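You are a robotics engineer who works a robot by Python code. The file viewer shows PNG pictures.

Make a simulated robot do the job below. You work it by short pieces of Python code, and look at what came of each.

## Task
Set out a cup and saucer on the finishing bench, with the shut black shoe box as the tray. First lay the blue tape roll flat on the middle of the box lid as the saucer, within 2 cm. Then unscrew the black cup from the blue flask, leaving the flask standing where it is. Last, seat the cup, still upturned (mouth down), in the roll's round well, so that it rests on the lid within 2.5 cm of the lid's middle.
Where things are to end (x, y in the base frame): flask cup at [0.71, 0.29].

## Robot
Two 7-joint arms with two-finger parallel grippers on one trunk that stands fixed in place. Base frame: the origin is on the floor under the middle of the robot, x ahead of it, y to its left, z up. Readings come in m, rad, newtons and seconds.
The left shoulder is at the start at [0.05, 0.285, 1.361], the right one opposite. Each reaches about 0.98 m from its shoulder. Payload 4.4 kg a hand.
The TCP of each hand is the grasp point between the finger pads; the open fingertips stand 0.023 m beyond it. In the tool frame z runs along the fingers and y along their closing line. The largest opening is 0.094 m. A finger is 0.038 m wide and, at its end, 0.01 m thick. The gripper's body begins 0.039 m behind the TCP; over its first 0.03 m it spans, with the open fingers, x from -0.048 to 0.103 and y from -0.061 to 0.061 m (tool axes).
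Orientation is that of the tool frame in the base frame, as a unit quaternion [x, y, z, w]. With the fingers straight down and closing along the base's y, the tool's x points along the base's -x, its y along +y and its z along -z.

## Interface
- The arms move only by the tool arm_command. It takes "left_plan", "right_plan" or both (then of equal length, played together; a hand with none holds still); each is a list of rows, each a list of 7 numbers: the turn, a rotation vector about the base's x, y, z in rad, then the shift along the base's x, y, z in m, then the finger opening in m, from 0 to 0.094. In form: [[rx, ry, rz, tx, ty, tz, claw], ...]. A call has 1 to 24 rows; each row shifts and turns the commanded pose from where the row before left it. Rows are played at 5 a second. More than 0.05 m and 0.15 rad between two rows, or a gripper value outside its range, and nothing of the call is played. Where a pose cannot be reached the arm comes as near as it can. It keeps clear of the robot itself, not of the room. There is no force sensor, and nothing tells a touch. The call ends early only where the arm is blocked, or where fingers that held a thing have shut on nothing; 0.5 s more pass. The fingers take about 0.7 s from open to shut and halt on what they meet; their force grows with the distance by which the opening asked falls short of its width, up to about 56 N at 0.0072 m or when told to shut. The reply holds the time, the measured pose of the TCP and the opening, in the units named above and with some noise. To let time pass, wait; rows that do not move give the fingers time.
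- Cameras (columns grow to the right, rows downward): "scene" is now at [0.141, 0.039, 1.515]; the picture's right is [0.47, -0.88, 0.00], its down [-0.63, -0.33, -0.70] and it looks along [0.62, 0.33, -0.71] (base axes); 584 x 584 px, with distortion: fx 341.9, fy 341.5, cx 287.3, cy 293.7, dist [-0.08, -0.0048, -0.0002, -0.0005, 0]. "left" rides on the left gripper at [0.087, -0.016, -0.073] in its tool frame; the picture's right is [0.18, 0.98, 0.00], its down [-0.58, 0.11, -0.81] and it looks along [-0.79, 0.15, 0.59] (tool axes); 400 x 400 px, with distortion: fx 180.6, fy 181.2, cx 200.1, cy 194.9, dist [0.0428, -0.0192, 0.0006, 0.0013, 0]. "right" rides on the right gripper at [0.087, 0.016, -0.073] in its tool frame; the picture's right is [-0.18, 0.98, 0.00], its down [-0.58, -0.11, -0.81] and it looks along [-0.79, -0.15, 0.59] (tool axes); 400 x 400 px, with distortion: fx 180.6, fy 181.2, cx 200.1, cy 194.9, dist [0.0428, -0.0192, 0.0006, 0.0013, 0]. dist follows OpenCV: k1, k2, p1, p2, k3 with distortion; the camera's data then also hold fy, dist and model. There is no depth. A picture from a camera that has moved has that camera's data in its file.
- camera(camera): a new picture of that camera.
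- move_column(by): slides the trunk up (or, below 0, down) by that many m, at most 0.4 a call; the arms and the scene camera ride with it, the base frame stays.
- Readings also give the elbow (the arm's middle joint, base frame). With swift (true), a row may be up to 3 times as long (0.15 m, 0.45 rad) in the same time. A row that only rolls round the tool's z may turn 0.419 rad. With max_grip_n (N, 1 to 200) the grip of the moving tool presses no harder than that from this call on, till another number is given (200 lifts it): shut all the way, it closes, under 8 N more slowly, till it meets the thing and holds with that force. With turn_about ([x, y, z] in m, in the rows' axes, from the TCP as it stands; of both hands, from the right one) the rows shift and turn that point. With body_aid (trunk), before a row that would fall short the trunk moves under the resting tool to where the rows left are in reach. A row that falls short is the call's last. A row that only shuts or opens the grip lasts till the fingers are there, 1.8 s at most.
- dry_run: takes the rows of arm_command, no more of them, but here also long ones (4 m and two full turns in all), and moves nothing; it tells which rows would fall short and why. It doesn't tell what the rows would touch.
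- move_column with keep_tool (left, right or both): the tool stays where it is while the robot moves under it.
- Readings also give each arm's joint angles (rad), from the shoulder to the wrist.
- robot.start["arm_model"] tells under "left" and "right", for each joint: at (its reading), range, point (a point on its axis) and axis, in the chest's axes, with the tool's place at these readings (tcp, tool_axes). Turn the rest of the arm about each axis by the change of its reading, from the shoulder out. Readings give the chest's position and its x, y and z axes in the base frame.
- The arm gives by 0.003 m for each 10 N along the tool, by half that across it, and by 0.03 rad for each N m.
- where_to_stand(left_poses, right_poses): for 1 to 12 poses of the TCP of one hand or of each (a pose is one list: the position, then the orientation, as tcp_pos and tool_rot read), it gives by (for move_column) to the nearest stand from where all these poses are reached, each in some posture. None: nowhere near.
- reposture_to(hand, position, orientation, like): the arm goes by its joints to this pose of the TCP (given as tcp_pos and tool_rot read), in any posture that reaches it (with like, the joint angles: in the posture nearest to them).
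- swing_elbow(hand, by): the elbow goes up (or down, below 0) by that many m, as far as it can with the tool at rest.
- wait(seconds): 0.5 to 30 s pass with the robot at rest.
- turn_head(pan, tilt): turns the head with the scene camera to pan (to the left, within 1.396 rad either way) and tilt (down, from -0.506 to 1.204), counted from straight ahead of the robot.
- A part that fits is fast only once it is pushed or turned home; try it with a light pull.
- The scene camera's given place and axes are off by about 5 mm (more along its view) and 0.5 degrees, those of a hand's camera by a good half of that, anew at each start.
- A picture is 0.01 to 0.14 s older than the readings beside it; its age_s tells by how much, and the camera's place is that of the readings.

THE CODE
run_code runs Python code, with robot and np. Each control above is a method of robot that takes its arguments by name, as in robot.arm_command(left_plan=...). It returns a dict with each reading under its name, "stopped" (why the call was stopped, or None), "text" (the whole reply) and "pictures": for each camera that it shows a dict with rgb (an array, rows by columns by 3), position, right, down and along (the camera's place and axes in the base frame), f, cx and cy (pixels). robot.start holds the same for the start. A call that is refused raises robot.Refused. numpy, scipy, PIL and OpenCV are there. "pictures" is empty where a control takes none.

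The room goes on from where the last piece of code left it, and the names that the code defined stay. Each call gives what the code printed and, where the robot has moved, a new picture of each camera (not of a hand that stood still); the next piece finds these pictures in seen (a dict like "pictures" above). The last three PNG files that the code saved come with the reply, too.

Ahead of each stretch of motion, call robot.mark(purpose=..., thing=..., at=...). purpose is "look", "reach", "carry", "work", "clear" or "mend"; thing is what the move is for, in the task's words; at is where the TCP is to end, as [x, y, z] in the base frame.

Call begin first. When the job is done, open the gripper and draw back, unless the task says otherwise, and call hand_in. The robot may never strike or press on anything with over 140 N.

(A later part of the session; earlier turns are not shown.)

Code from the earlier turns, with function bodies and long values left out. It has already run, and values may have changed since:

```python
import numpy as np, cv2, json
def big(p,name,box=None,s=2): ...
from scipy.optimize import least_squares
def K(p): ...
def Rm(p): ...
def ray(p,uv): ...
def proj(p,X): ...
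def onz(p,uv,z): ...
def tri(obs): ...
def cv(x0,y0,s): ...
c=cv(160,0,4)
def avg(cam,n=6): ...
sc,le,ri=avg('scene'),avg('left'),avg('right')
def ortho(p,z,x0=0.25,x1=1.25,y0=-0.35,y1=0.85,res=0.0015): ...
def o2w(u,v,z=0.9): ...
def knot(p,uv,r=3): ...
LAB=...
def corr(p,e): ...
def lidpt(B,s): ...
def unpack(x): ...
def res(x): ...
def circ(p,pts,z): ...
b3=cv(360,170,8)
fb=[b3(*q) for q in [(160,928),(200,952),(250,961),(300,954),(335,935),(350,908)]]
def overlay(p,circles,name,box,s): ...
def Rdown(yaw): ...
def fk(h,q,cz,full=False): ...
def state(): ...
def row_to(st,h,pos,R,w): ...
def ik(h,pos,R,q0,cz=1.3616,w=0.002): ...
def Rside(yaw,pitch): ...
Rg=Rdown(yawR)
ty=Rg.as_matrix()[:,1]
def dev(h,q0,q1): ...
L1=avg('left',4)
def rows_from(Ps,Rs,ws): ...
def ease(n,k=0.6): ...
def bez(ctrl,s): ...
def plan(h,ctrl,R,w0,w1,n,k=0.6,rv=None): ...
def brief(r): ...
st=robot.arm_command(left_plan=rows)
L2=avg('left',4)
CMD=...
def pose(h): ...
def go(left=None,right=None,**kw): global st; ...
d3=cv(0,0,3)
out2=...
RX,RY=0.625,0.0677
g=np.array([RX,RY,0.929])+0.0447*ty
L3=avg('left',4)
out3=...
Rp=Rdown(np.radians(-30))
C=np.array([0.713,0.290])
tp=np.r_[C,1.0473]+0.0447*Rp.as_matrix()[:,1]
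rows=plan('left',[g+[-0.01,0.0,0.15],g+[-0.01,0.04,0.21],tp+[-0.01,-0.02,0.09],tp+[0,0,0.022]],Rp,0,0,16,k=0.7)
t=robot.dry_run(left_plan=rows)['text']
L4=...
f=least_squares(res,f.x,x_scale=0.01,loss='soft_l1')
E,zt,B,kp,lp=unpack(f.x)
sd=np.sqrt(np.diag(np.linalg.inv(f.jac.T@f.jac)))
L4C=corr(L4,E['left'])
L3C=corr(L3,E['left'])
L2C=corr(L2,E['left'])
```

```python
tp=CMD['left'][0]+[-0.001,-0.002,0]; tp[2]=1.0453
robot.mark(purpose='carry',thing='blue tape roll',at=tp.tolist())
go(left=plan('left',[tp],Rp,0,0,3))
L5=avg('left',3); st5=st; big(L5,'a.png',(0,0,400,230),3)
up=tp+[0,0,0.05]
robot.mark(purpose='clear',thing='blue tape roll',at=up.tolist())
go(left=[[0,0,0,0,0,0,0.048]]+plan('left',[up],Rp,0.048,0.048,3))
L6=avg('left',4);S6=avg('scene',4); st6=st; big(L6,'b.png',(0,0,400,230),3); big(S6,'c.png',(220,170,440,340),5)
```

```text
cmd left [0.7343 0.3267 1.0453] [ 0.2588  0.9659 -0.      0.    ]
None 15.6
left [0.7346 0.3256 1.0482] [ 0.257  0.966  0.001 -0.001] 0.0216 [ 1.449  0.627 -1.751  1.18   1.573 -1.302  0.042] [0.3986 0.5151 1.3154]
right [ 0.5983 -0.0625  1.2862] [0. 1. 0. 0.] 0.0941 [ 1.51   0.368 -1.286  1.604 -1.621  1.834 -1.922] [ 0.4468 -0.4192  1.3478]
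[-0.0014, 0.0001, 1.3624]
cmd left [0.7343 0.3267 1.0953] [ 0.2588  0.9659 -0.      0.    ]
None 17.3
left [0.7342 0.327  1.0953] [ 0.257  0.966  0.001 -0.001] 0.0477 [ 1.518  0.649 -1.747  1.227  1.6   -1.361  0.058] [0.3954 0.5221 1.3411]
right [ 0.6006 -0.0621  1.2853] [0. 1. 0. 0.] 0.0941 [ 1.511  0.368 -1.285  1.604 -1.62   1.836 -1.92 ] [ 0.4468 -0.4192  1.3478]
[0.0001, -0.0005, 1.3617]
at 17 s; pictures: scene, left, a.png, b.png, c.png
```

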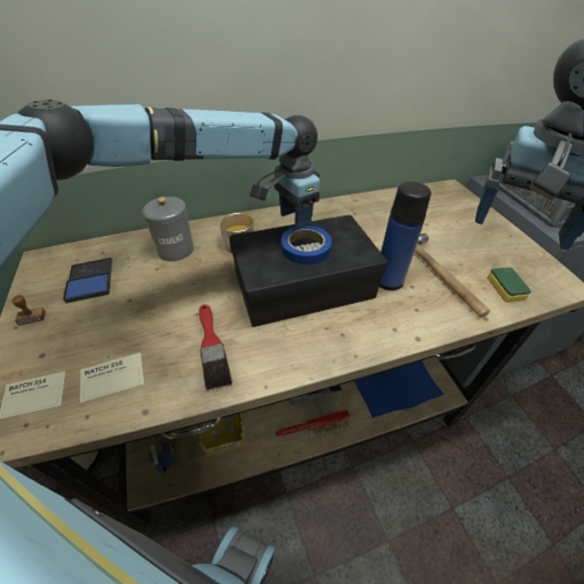

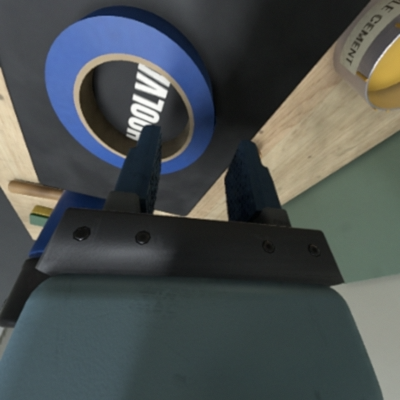

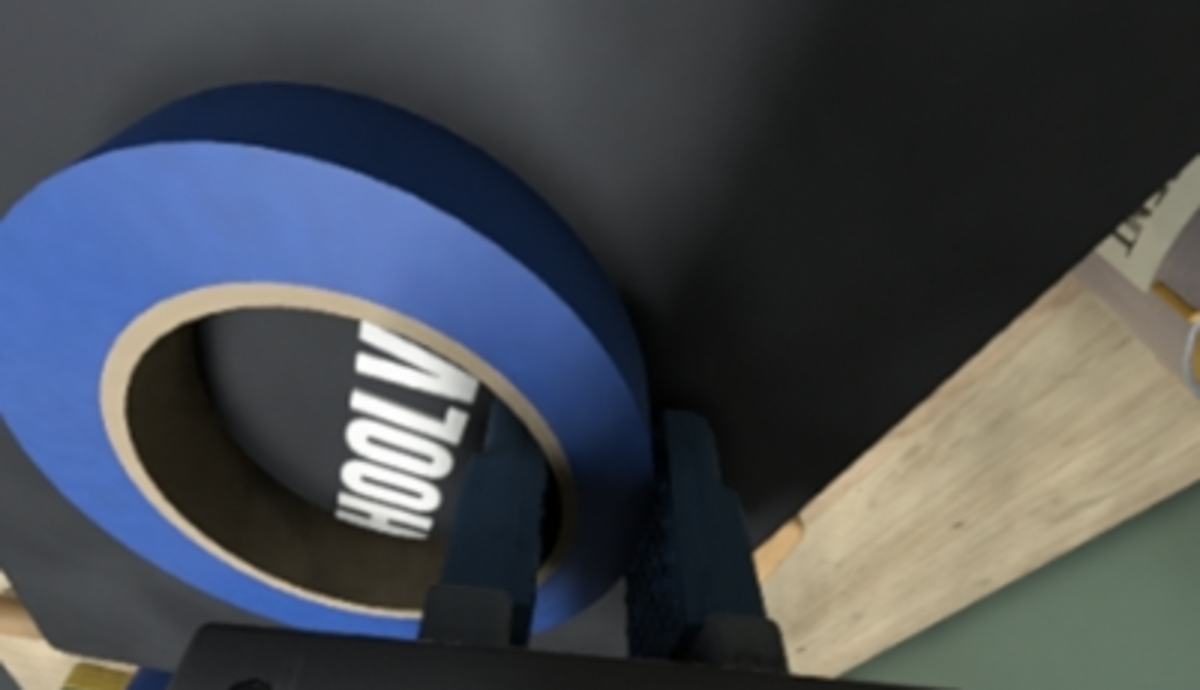

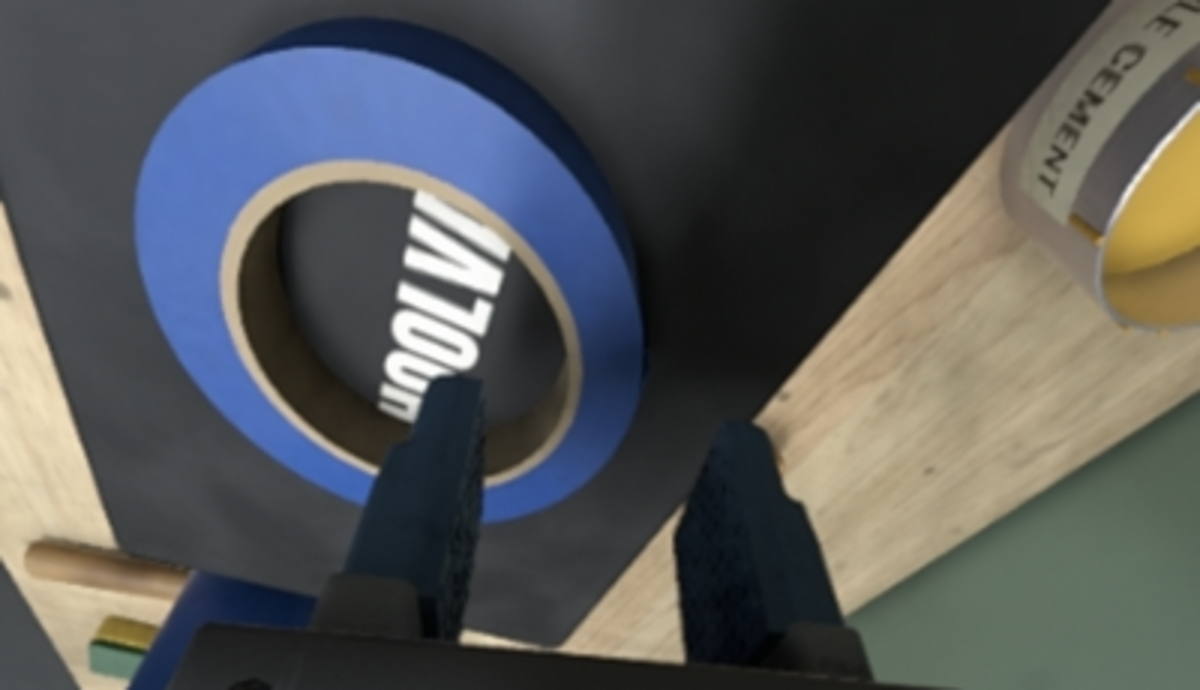

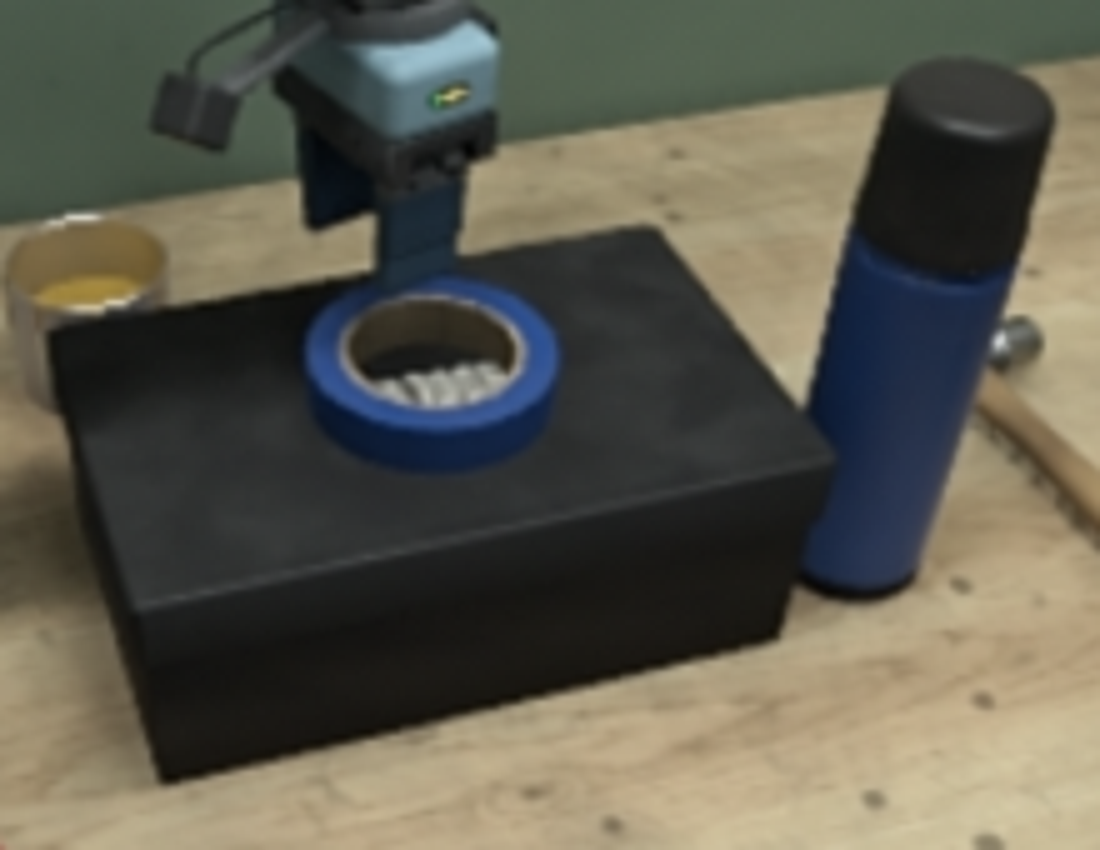

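```python
L6C=corr(L6,E['left']);S6C=corr(S6,E['scene']);scC=corr(sc,E['scene']);riC=corr(ri,E['right']);L1C=corr(L1,E['left'])
out6=[d3(*q) for q in [(320,45),(230,65),(160,130),(134,220),(160,320),(240,425),(360,503),(500,523),(590,482),(640,390),(635,290),(570,175),(450,78)]]
in6=[d3(*q) for q in [(350,181),(280,205),(238,290),(265,370),(340,448),(500,472),(555,425),(568,350),(520,258),(430,195)]]
for z in (1.042,1.044): print(z,circ(L6C,out6,z),circ(L6C,in6,z))
print('flask',circ(scC,fb,zt),circ(riC,[c(*q) for q in [(398,500),(412,475),(440,452),(475,443),(500,450)]],zt))
print(circ(L2C,[d3(*q) for q in [(162,592),(180,574),(220,567),(260,574),(298,592)]],zt))
FX,FY=0.834,0.103
overlay(scC,[(FX,FY,zt,0.0365),(FX,FY,1.087,0.0365),(FX,FY,1.094,0.035),(FX,FY,1.156,0.034),(FX,FY,1.163,0.028)],'a.png',(360,170,450,300),8)
overlay(L1C,[(FX,FY,zt,0.0365),(FX,FY,1.087,0.0365),(FX,FY,1.094,0.035),(FX,FY,1.156,0.034)],'b.png',(0,100,130,260),6)
overlay(L6C,[(FX,FY,1.0,0.0365),(FX,FY,1.087,0.0365),(FX,FY,1.094,0.035),(FX,FY,1.156,0.034)],'c.png',(0,170,130,340),6)
Rr=Rside(np.radians(55),np.radians(10)); dr=Rr.as_matrix()[:,2]
hold=np.array([FX,FY,1.056]); preR=hold-0.105*dr
rowsR=plan('right',[preR-0.06*dr+[0,0,0.03],preR],Rr,0.094,0.094,24,k=0.6)
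PL=CMD['left'][0]; preL=np.array([FX,FY,1.215]); yaw0=np.radians(-175)
rowsL=plan('left',[PL+[0,-0.01,0.13],preL+[-0.03,0.07,0.035],preL],None,0.048,0.094,24,k=0.38,rv=[0,0,yaw0-np.radians(-30)])
for i,r in enumerate(rowsL): r[6]=min(0.094,0.048+0.0046*(i+1))
print(PL+np.cumsum(np.array(rowsL)[:,3:6],0)); print(np.abs(np.array(rowsL)[:,2]).max())
print(robot.dry_run(left_plan=rowsL,right_plan=rowsR)['text'])
```

```text
1.042 (array([0.7165, 0.2881, 0.0579]), np.float64(0.0011)) (array([0.7159, 0.288 , 0.0388]), np.float64(0.0004))
1.044 (array([0.7155, 0.2892, 0.057 ]), np.float64(0.001)) (array([0.715 , 0.2891, 0.0382]), np.float64(0.0004))
flask (array([0.8347, 0.1016, 0.0369]), np.float64(0.0007)) (array([0.8335, 0.1041, 0.0384]), np.float64(0.0004))
(array([0.8347, 0.1002, 0.0375]), np.float64(0.0014))
[[0.7344 0.3259 1.1035]
 [0.7348 0.3246 1.112 ]
 [0.7353 0.3227 1.121 ]
 [0.7363 0.3201 1.1307]
 [0.7377 0.3163 1.1413]
 [0.7398 0.3111 1.1525]
 [0.7427 0.3043 1.1642]
 [0.7465 0.2956 1.1759]
 [0.7512 0.285  1.1873]
 [0.7568 0.2726 1.1977]
 [0.7631 0.2586 1.2068]
 [0.77   0.2437 1.2144]
 [0.7772 0.2281 1.2204]
 [0.7844 0.2124 1.2247]
 [0.7915 0.197  1.2275]
 [0.7983 0.1824 1.229 ]
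 [0.8046 0.1686 1.2294]
 [0.8104 0.1561 1.2288]
 [0.8155 0.1447 1.2275]
 [0.8201 0.1346 1.2257]
 [0.8241 0.1255 1.2235]
 [0.8277 0.1174 1.221 ]
 [0.831  0.11   1.2182]
 [0.834  0.103  1.215 ]]
0.1450606683778489
every row is in reach
at 17 s; pictures: scene, a.png, b.png, c.png
```

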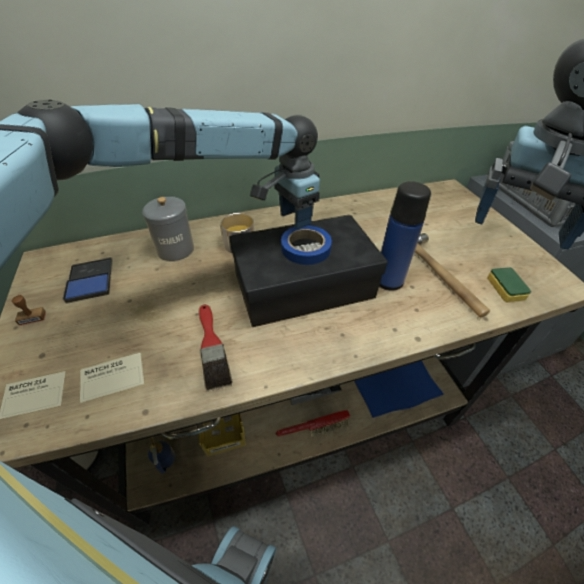

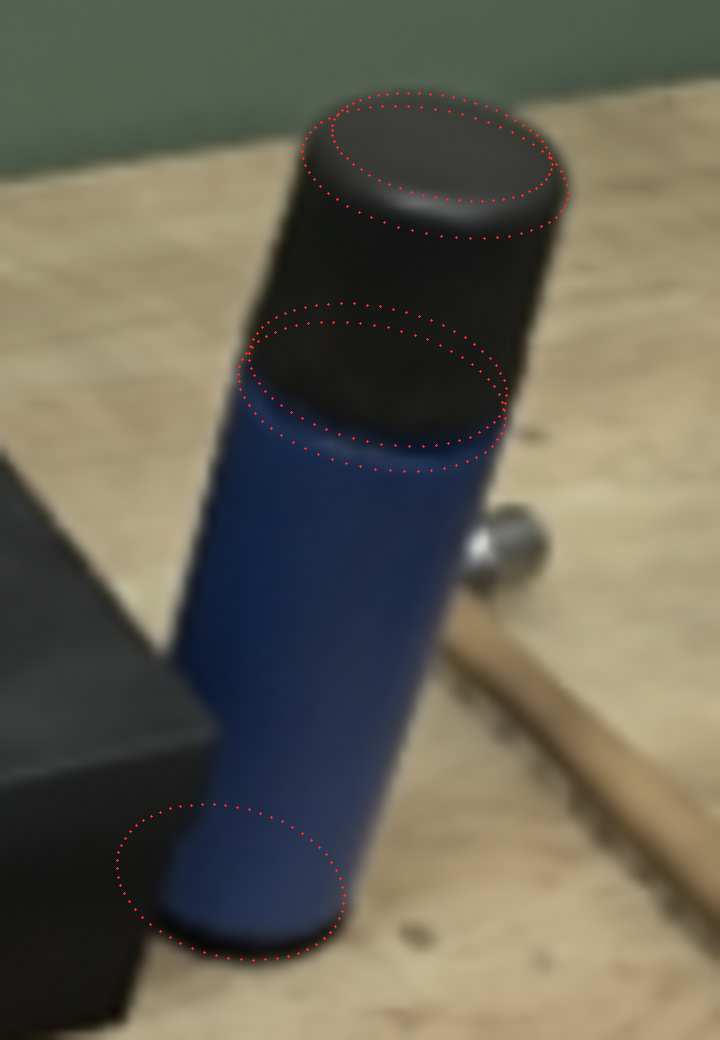

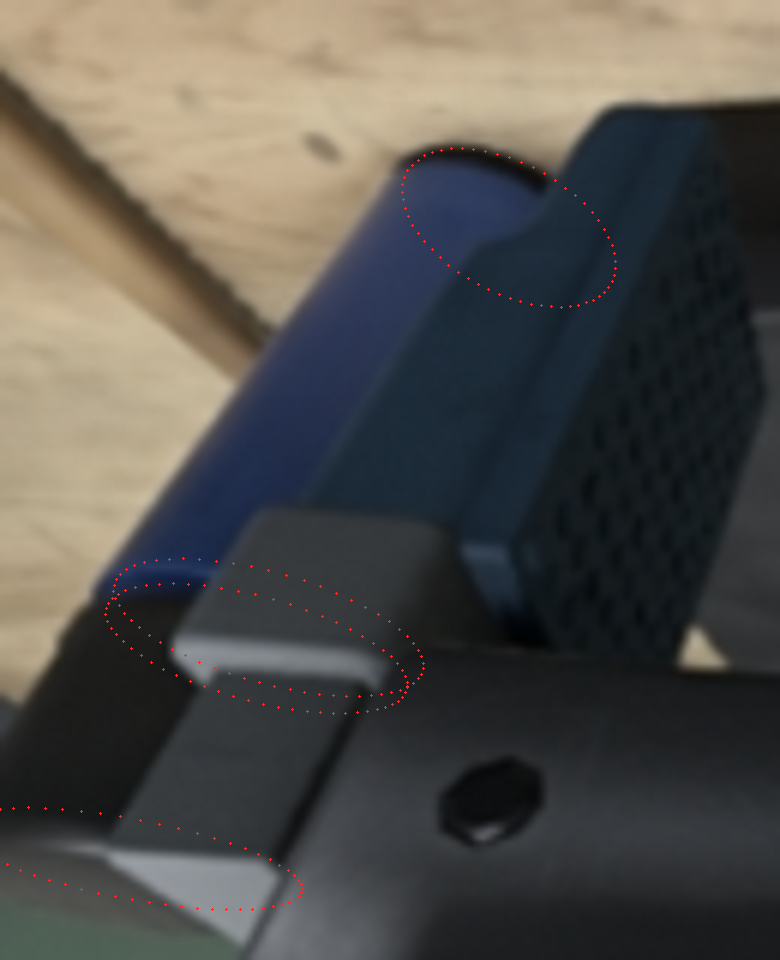

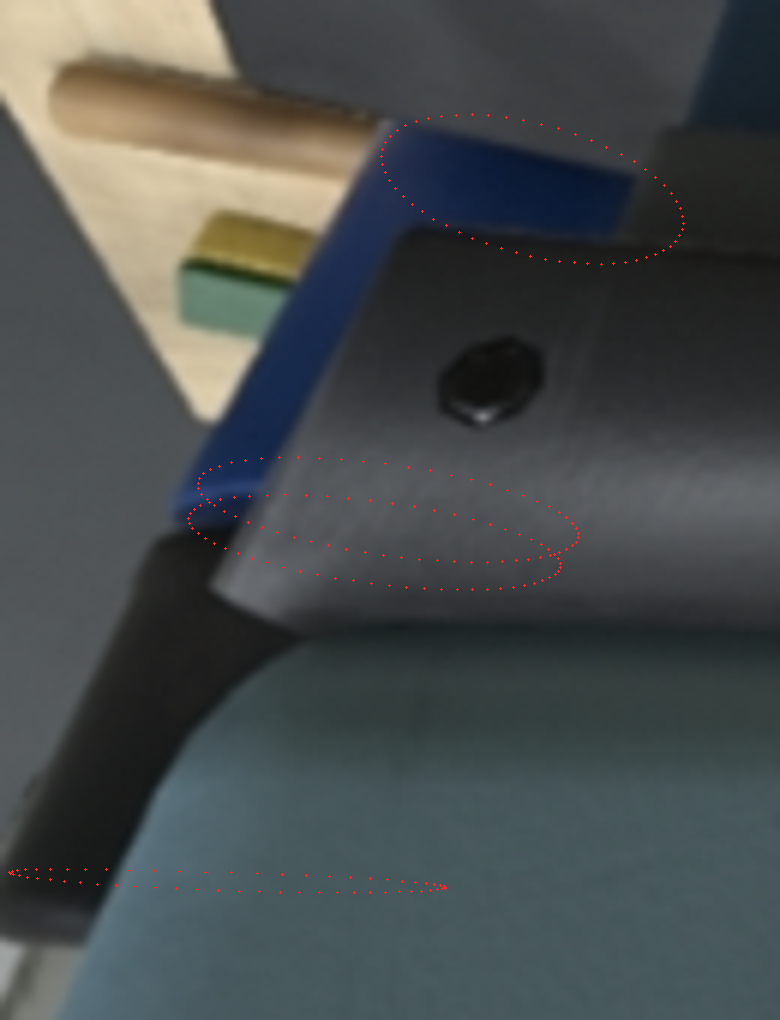

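```python
robot.mark(purpose='reach',thing='blue flask and its black cup',at=[FX,FY,1.14])
go(left=rowsL,right=rowsR)
L7=avg('left',4);R7=avg('right',4);S7=avg('scene',4); st7=st
big(L7,'a.png',(60,40,340,240),4); big(R7,'b.png',(60,20,340,260),4)
```

```text
cmd left [0.834 0.103 1.215] [ 0.999   0.0436 -0.     -0.    ]
cmd right [0.7747 0.0183 1.0742] [-0.3537  0.6795  0.2968  0.5702]
None 22.6
left [0.8335 0.1026 1.2147] [ 0.999  0.042  0.    -0.001] 0.0933 [ 1.602  0.012 -1.625  0.494  1.632 -1.574 -2.576] [0.4697 0.271  1.3743]
right [0.7747 0.0173 1.0745] [-0.356  0.678  0.298  0.57 ] 0.0941 [ 1.222  0.323 -1.641  1.171 -2.323 -0.136 -2.649] [ 0.4304 -0.4009  1.2209]
[-0.0001, -0.0008, 1.3614]
at 23 s; pictures: scene, right, left, a.png, b.png
```

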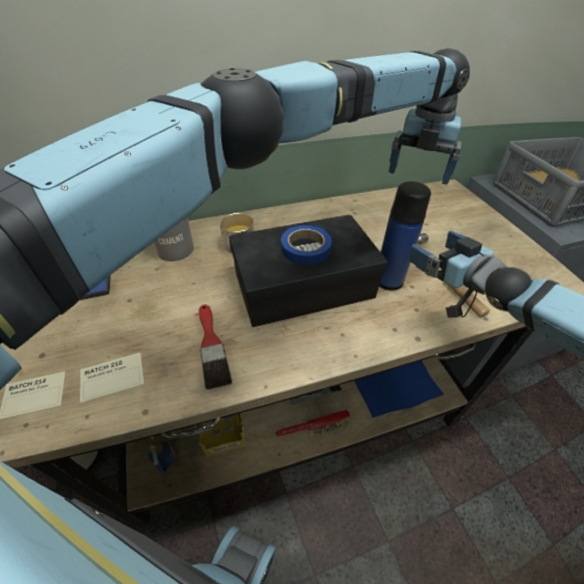

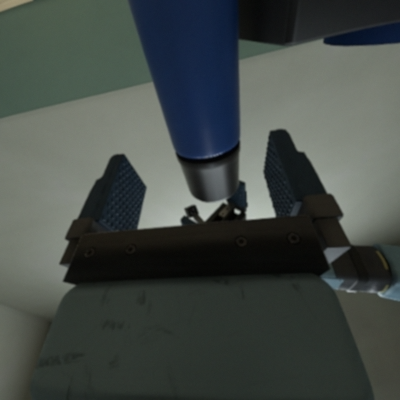

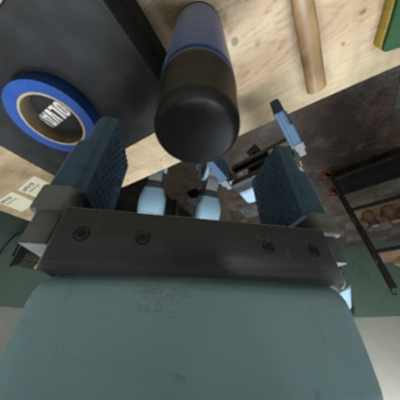

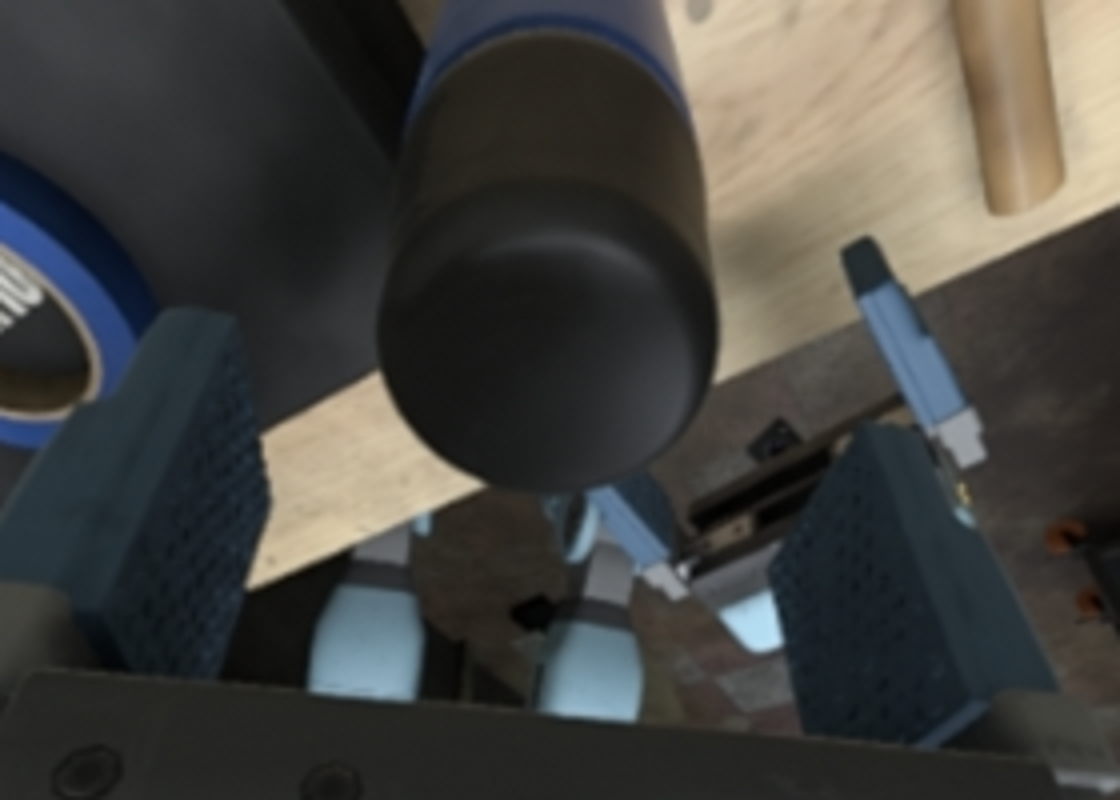

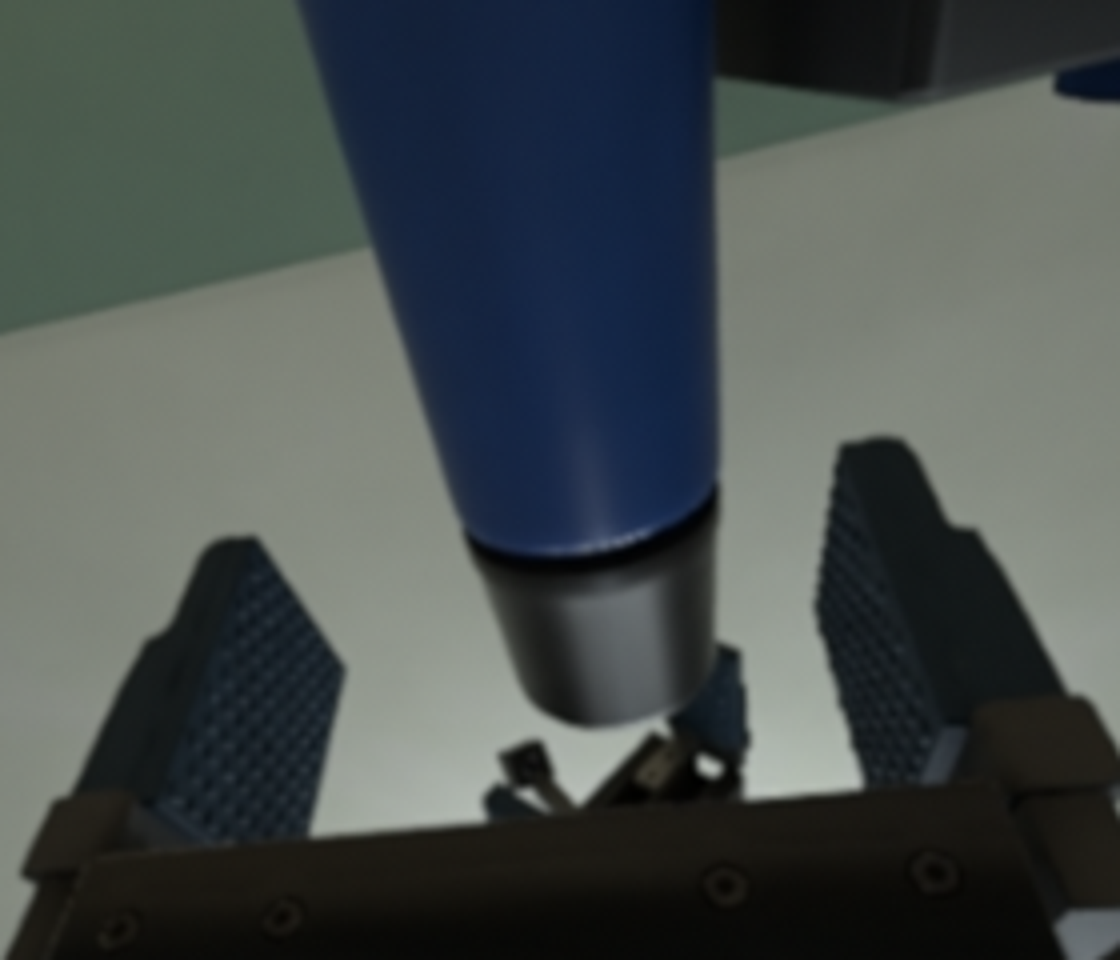

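```python
L7C=corr(L7,E['left']);R7C=corr(R7,E['right'])
l7=cv(60,40,4);r7=cv(60,20,4)
def sdist(p,uv,c_):
    o,d=ray(p,uv); h=d[:2]/np.linalg.norm(d[:2]); v=np.array(c_)-o[:2]
    return h[0]*v[1]-h[1]*v[0], o[2]+d[2]*(v@h)/np.linalg.norm(d[:2])
body=[(R7C,r7(*q)) for q in [(300,5),(372,245),(455,505),(716,120),(718,300),(720,460)]]+[(L7C,l7(*q)) for q in [(436,10),(415,90),(665,10),(684,90)]]+[(scC,b3(*q)) for q in [(205,520),(440,630)]]+[(L6C,cv(0,170,6)(*q)) for q in [(180,488),(260,350)]]+[(L1C,cv(0,100,6)(*q)) for q in [(100,580),(300,312)]]
ff=least_squares(lambda x:[abs(sdist(p,uv,x[:2])[0])-x[2] for p,uv in body],[FX,FY,0.0365]); print(ff.x,ff.fun)
cxy=ff.x[:2]
for p,q in [(R7C,r7(476,565)),(R7C,r7(719,520)),(R7C,r7(497,620)),(R7C,r7(714,590)),(R7C,r7(517,675)),(R7C,r7(715,640)),(L7C,l7(377,325)),(L7C,l7(719,335)),(L7C,l7(394,210)),(L7C,l7(706,210))]:
    print(np.round(sdist(p,q,cxy),4))
cs=[(*cxy,1.09,ff.x[2]),(*cxy,1.098,0.036),(*cxy,1.159,0.034),(*cxy,1.166,0.027)]
overlay(L7C,cs,'a.png',(130,20,270,180),6); overlay(R7C,cs,'b.png',(150,100,270,220),7)
```

```text
[0.8318 0.1028 0.0376] [-0.0013 -0.0009 -0.0014  0.0014  0.001   0.0006  0.0006 -0.0002  0.0022
  0.002  -0.0021 -0.0004 -0.0009 -0.0014  0.001  -0.0002]
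[0.0356 1.1097]
[-0.0376  1.1098]
[0.0343 1.131 ]
[-0.0354  1.1345]
[0.0332 1.1552]
[-0.0351  1.1547]
[0.0323 1.1656]
[-0.0356  1.1677]
[0.0347 1.1261]
[-0.0383  1.1252]
at 23 s; pictures: a.png, b.png
```

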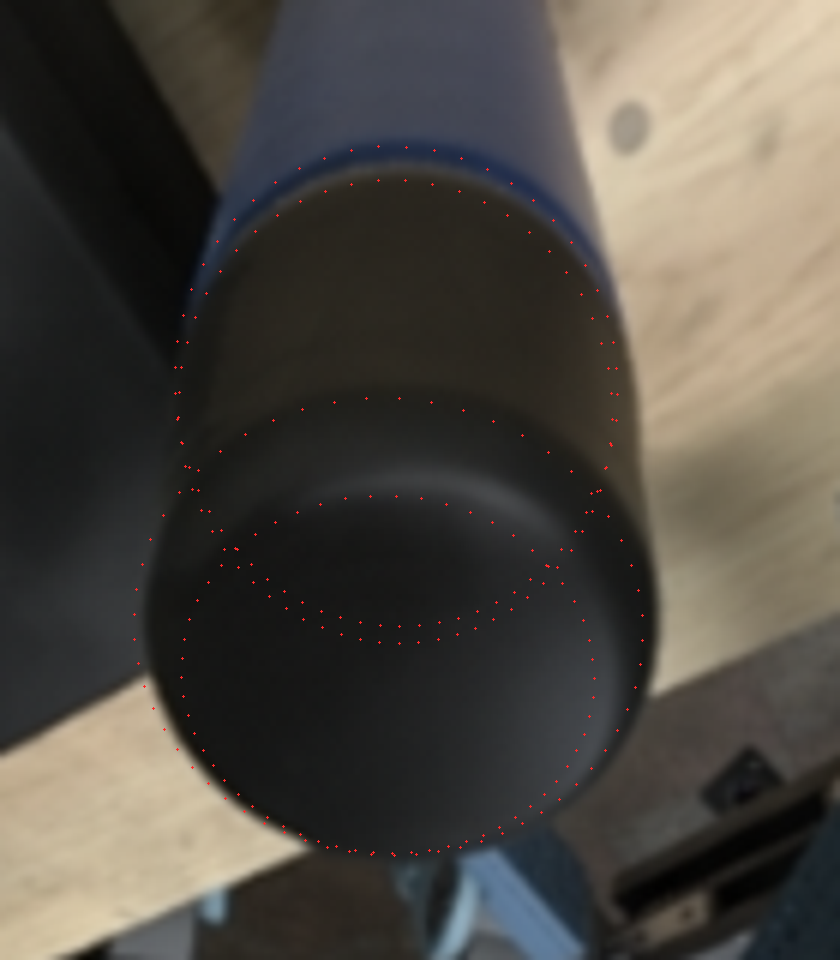

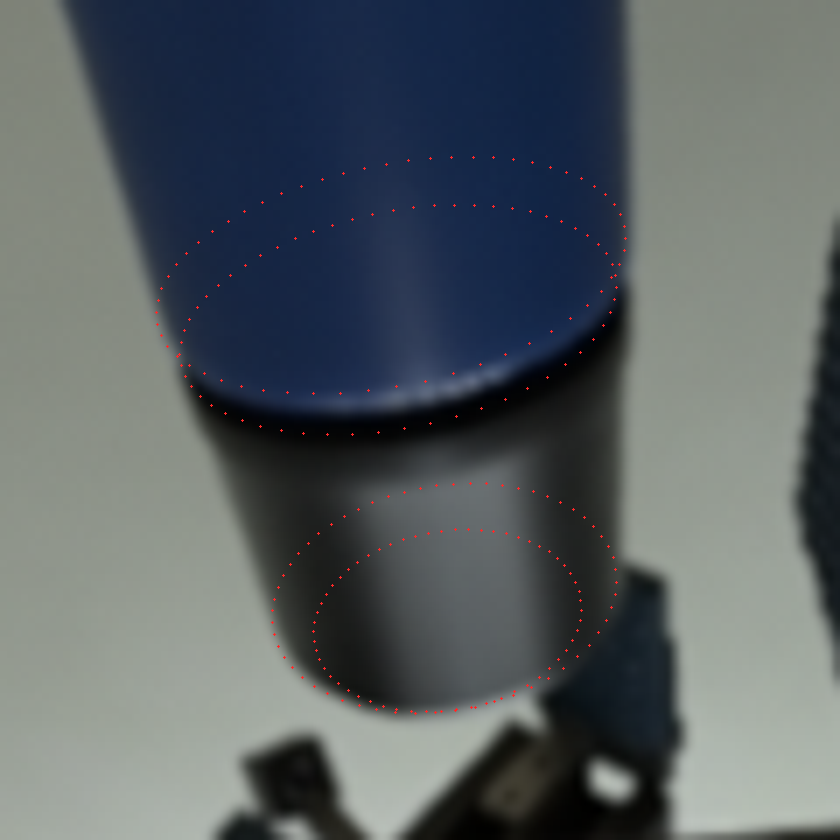

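```python
FX,FY=0.8322,0.1025
hold=np.array([FX,FY+0.0008,1.058])-0.010*dr; gl=np.array([FX+0.0004,FY,1.150])
rowsR=plan('right',[hold],Rr,0.094,0.094,7)+[[0,0,0,0,0,0,0.0]]
rowsL=plan('left',[gl],CMD['left'][1],0.094,0.094,7)+[[0,0,0,0,0,0,0.094]]
t=robot.dry_run(left_plan=rowsL,right_plan=rowsR)['text'];print(t)
if t.startswith('every'):
    robot.mark(purpose='reach',thing='blue flask and its black cup',at=hold.tolist())
    go(left=rowsL,right=rowsR,max_grip_n=50)
    L8=avg('left',4);R8=avg('right',4);S8=avg('scene',4); st8=st
    cs=[(FX,FY,1.09,0.0376),(FX,FY,1.098,0.0365),(FX,FY,1.159,0.034),(FX,FY,1.166,0.027)]
    overlay(corr(L8,E['left']),cs,'a.png',(80,20,320,240),4); overlay(corr(R8,E['right']),cs,'b.png',(60,20,340,260),4); big(S8,'c.png',(340,120,520,320),5)
```

```text
every row is in reach
cmd left [0.8326 0.1025 1.15  ] [ 0.999   0.0436 -0.     -0.    ]
cmd right [0.8266 0.0952 1.0597] [-0.3537  0.6795  0.2968  0.5702]
None 25.7
left [0.834  0.103  1.1504] [ 0.999  0.043  0.001 -0.001] 0.0933 [ 1.518  0.009 -1.618  0.487  1.587 -1.503 -2.576] [0.4705 0.2674 1.3401]
right [0.8252 0.0947 1.0599] [-0.355  0.678  0.299  0.57 ] 0.0728 [ 1.293  0.024 -1.848  0.745 -2.321 -0.298 -2.436] [ 0.4549 -0.2764  1.2407]
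[-0.0002, -0.0005, 1.3614]
at 26 s; pictures: scene, right, left, a.png, b.png, c.png
```

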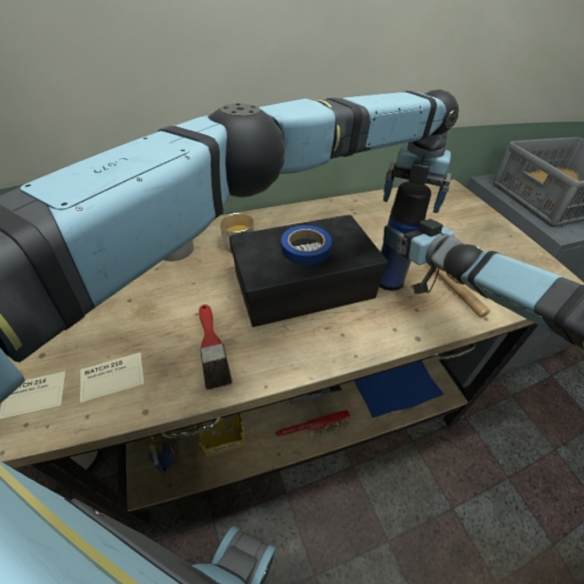

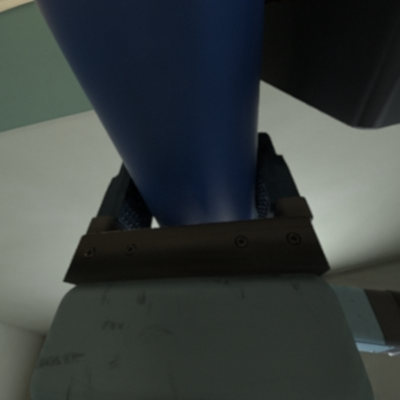

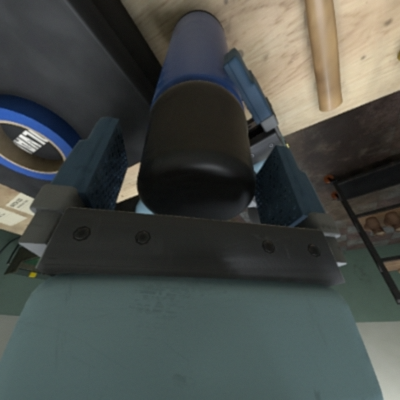

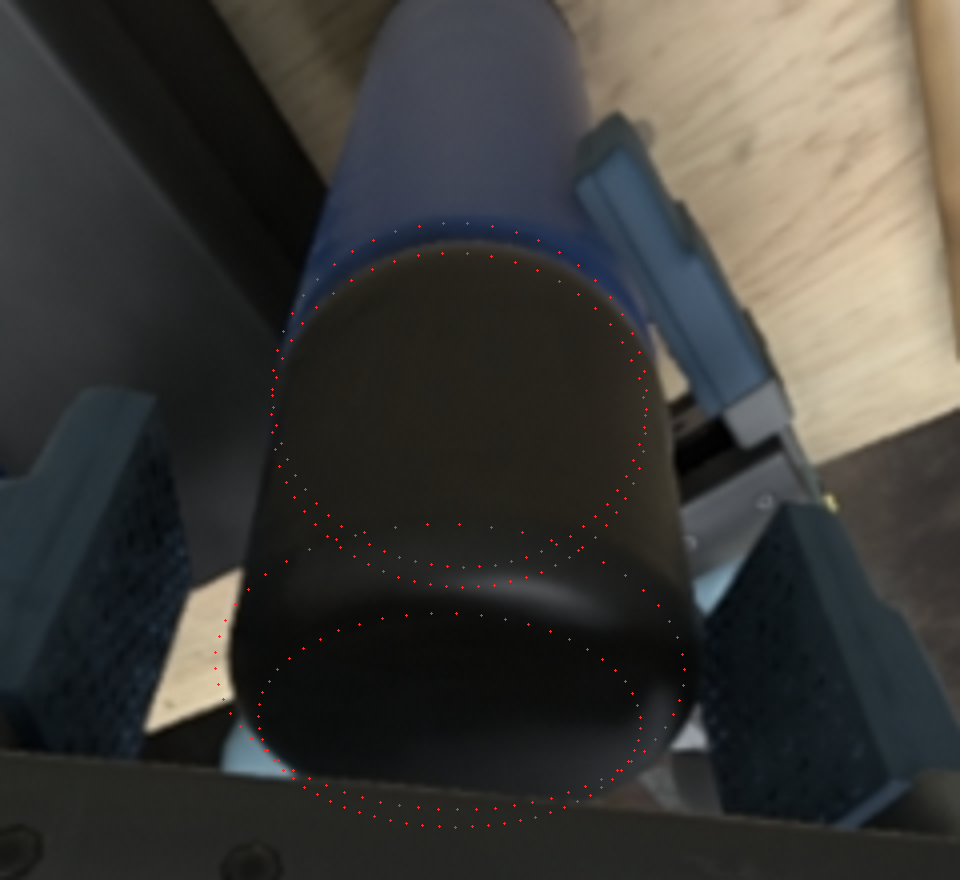

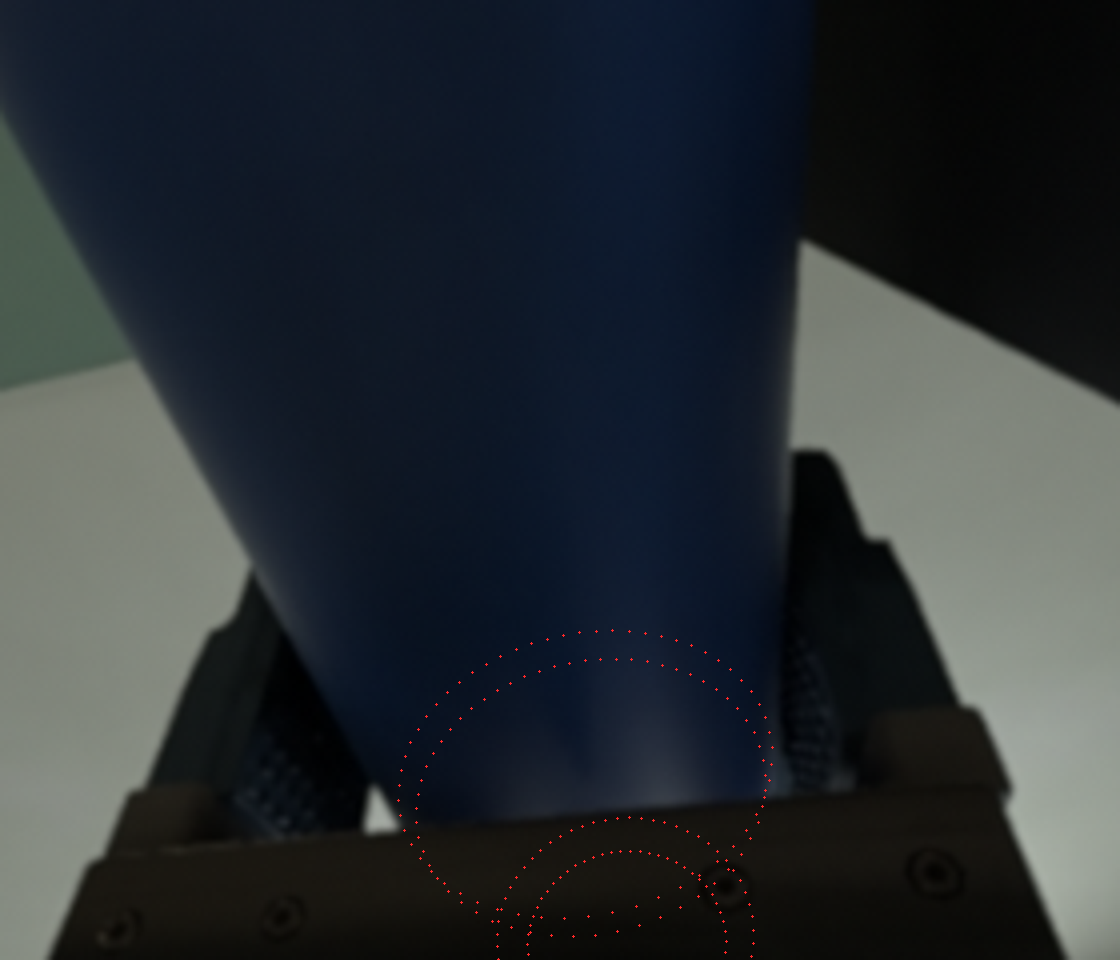

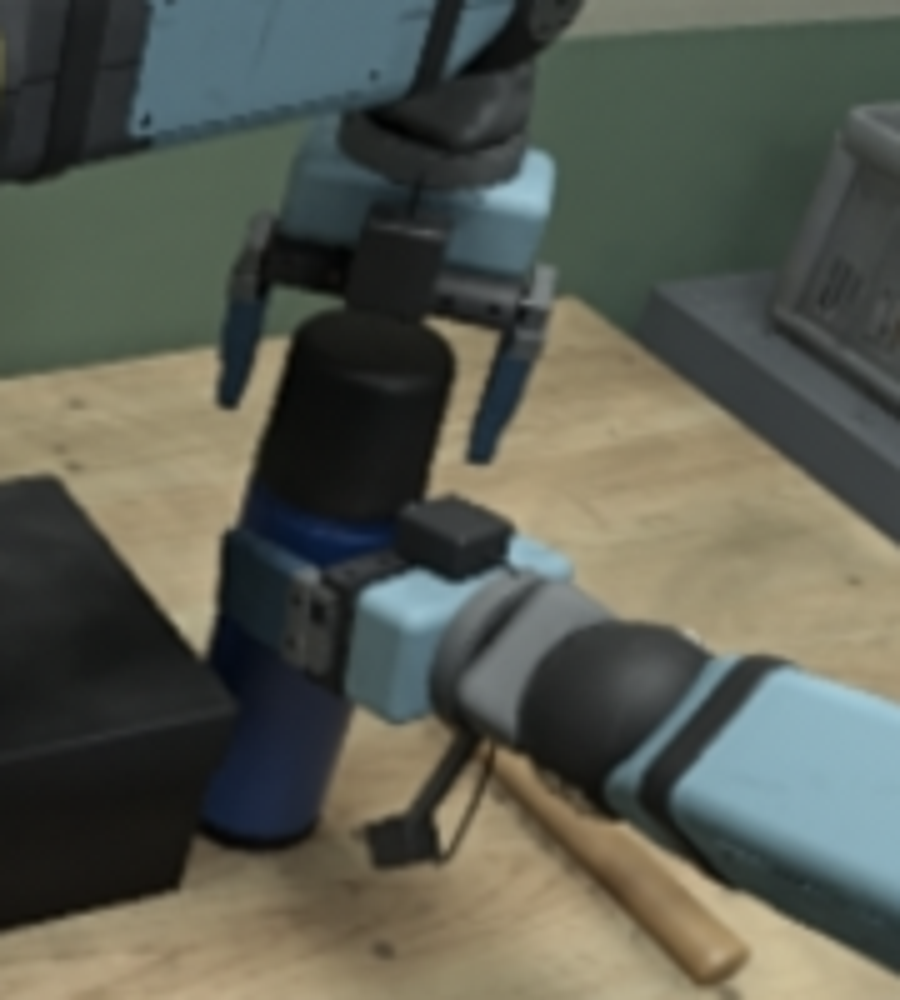

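```python
robot.mark(purpose='reach',thing='black cup',at=[0.8326,0.1008,1.15])
go(left=[[0,0,0,0,-0.0017,0,0.082],[0,0,0,0,0,0,0.0]],max_grip_n=50)
L9=avg('left',4); S9=avg('scene',4); st9=st
rows=[[0,0,a_,0,0,0,0.0] for a_ in (0.08,0.14,0.2,0.25,0.25,0.25,0.25,0.15)]
t=robot.dry_run(left_plan=rows)['text'];print(t)
if 0.06<st['left_gripper_width']<0.076 and t.startswith('every'):
    robot.mark(purpose='work',thing='black cup',at=[0.8326,0.1008,1.15])
    go(left=rows)
    L10=avg('left',4); S10=avg('scene',4); st10=st
    big(L9,'a.png',(80,0,320,240),4); big(L10,'b.png',(80,0,320,240),4); big(S10,'c.png',(340,120,520,320),5)
```

```text
cmd left [0.8326 0.1008 1.15  ] [ 0.999   0.0436 -0.     -0.    ]
None 27.3
left [0.833  0.1004 1.1509] [ 0.999  0.043  0.002 -0.001] 0.0725 [ 1.532  0.005 -1.669  0.487  1.637 -1.489 -2.573] [0.4701 0.2677 1.3459]
right [0.8265 0.0943 1.0603] [-0.354  0.678  0.297  0.571] 0.0728 [ 1.293  0.026 -1.843  0.749 -2.321 -0.295 -2.44 ] [ 0.4539 -0.2779  1.2392]
[-0.0004, 0.0001, 1.3615]
every row is in reach
cmd left [0.8326 0.1008 1.15  ] [ 0.6759  0.737  -0.     -0.    ]
None 29.2
left [0.8336 0.1025 1.1511] [ 0.677  0.736  0.003 -0.005] 0.0725 [ 1.525 -0.002 -1.639  0.471  1.604 -1.506 -1.016] [0.4681 0.2638 1.3421]
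right [0.8267 0.0919 1.0609] [-0.354  0.681  0.297  0.568] 0.0717 [ 1.299  0.024 -1.859  0.745 -2.321 -0.298 -2.423] [ 0.4519 -0.2789  1.2419]
[-0.0017, -0.001, 1.3617]
at 29 s; pictures: scene, left, a.png, b.png, c.png
```

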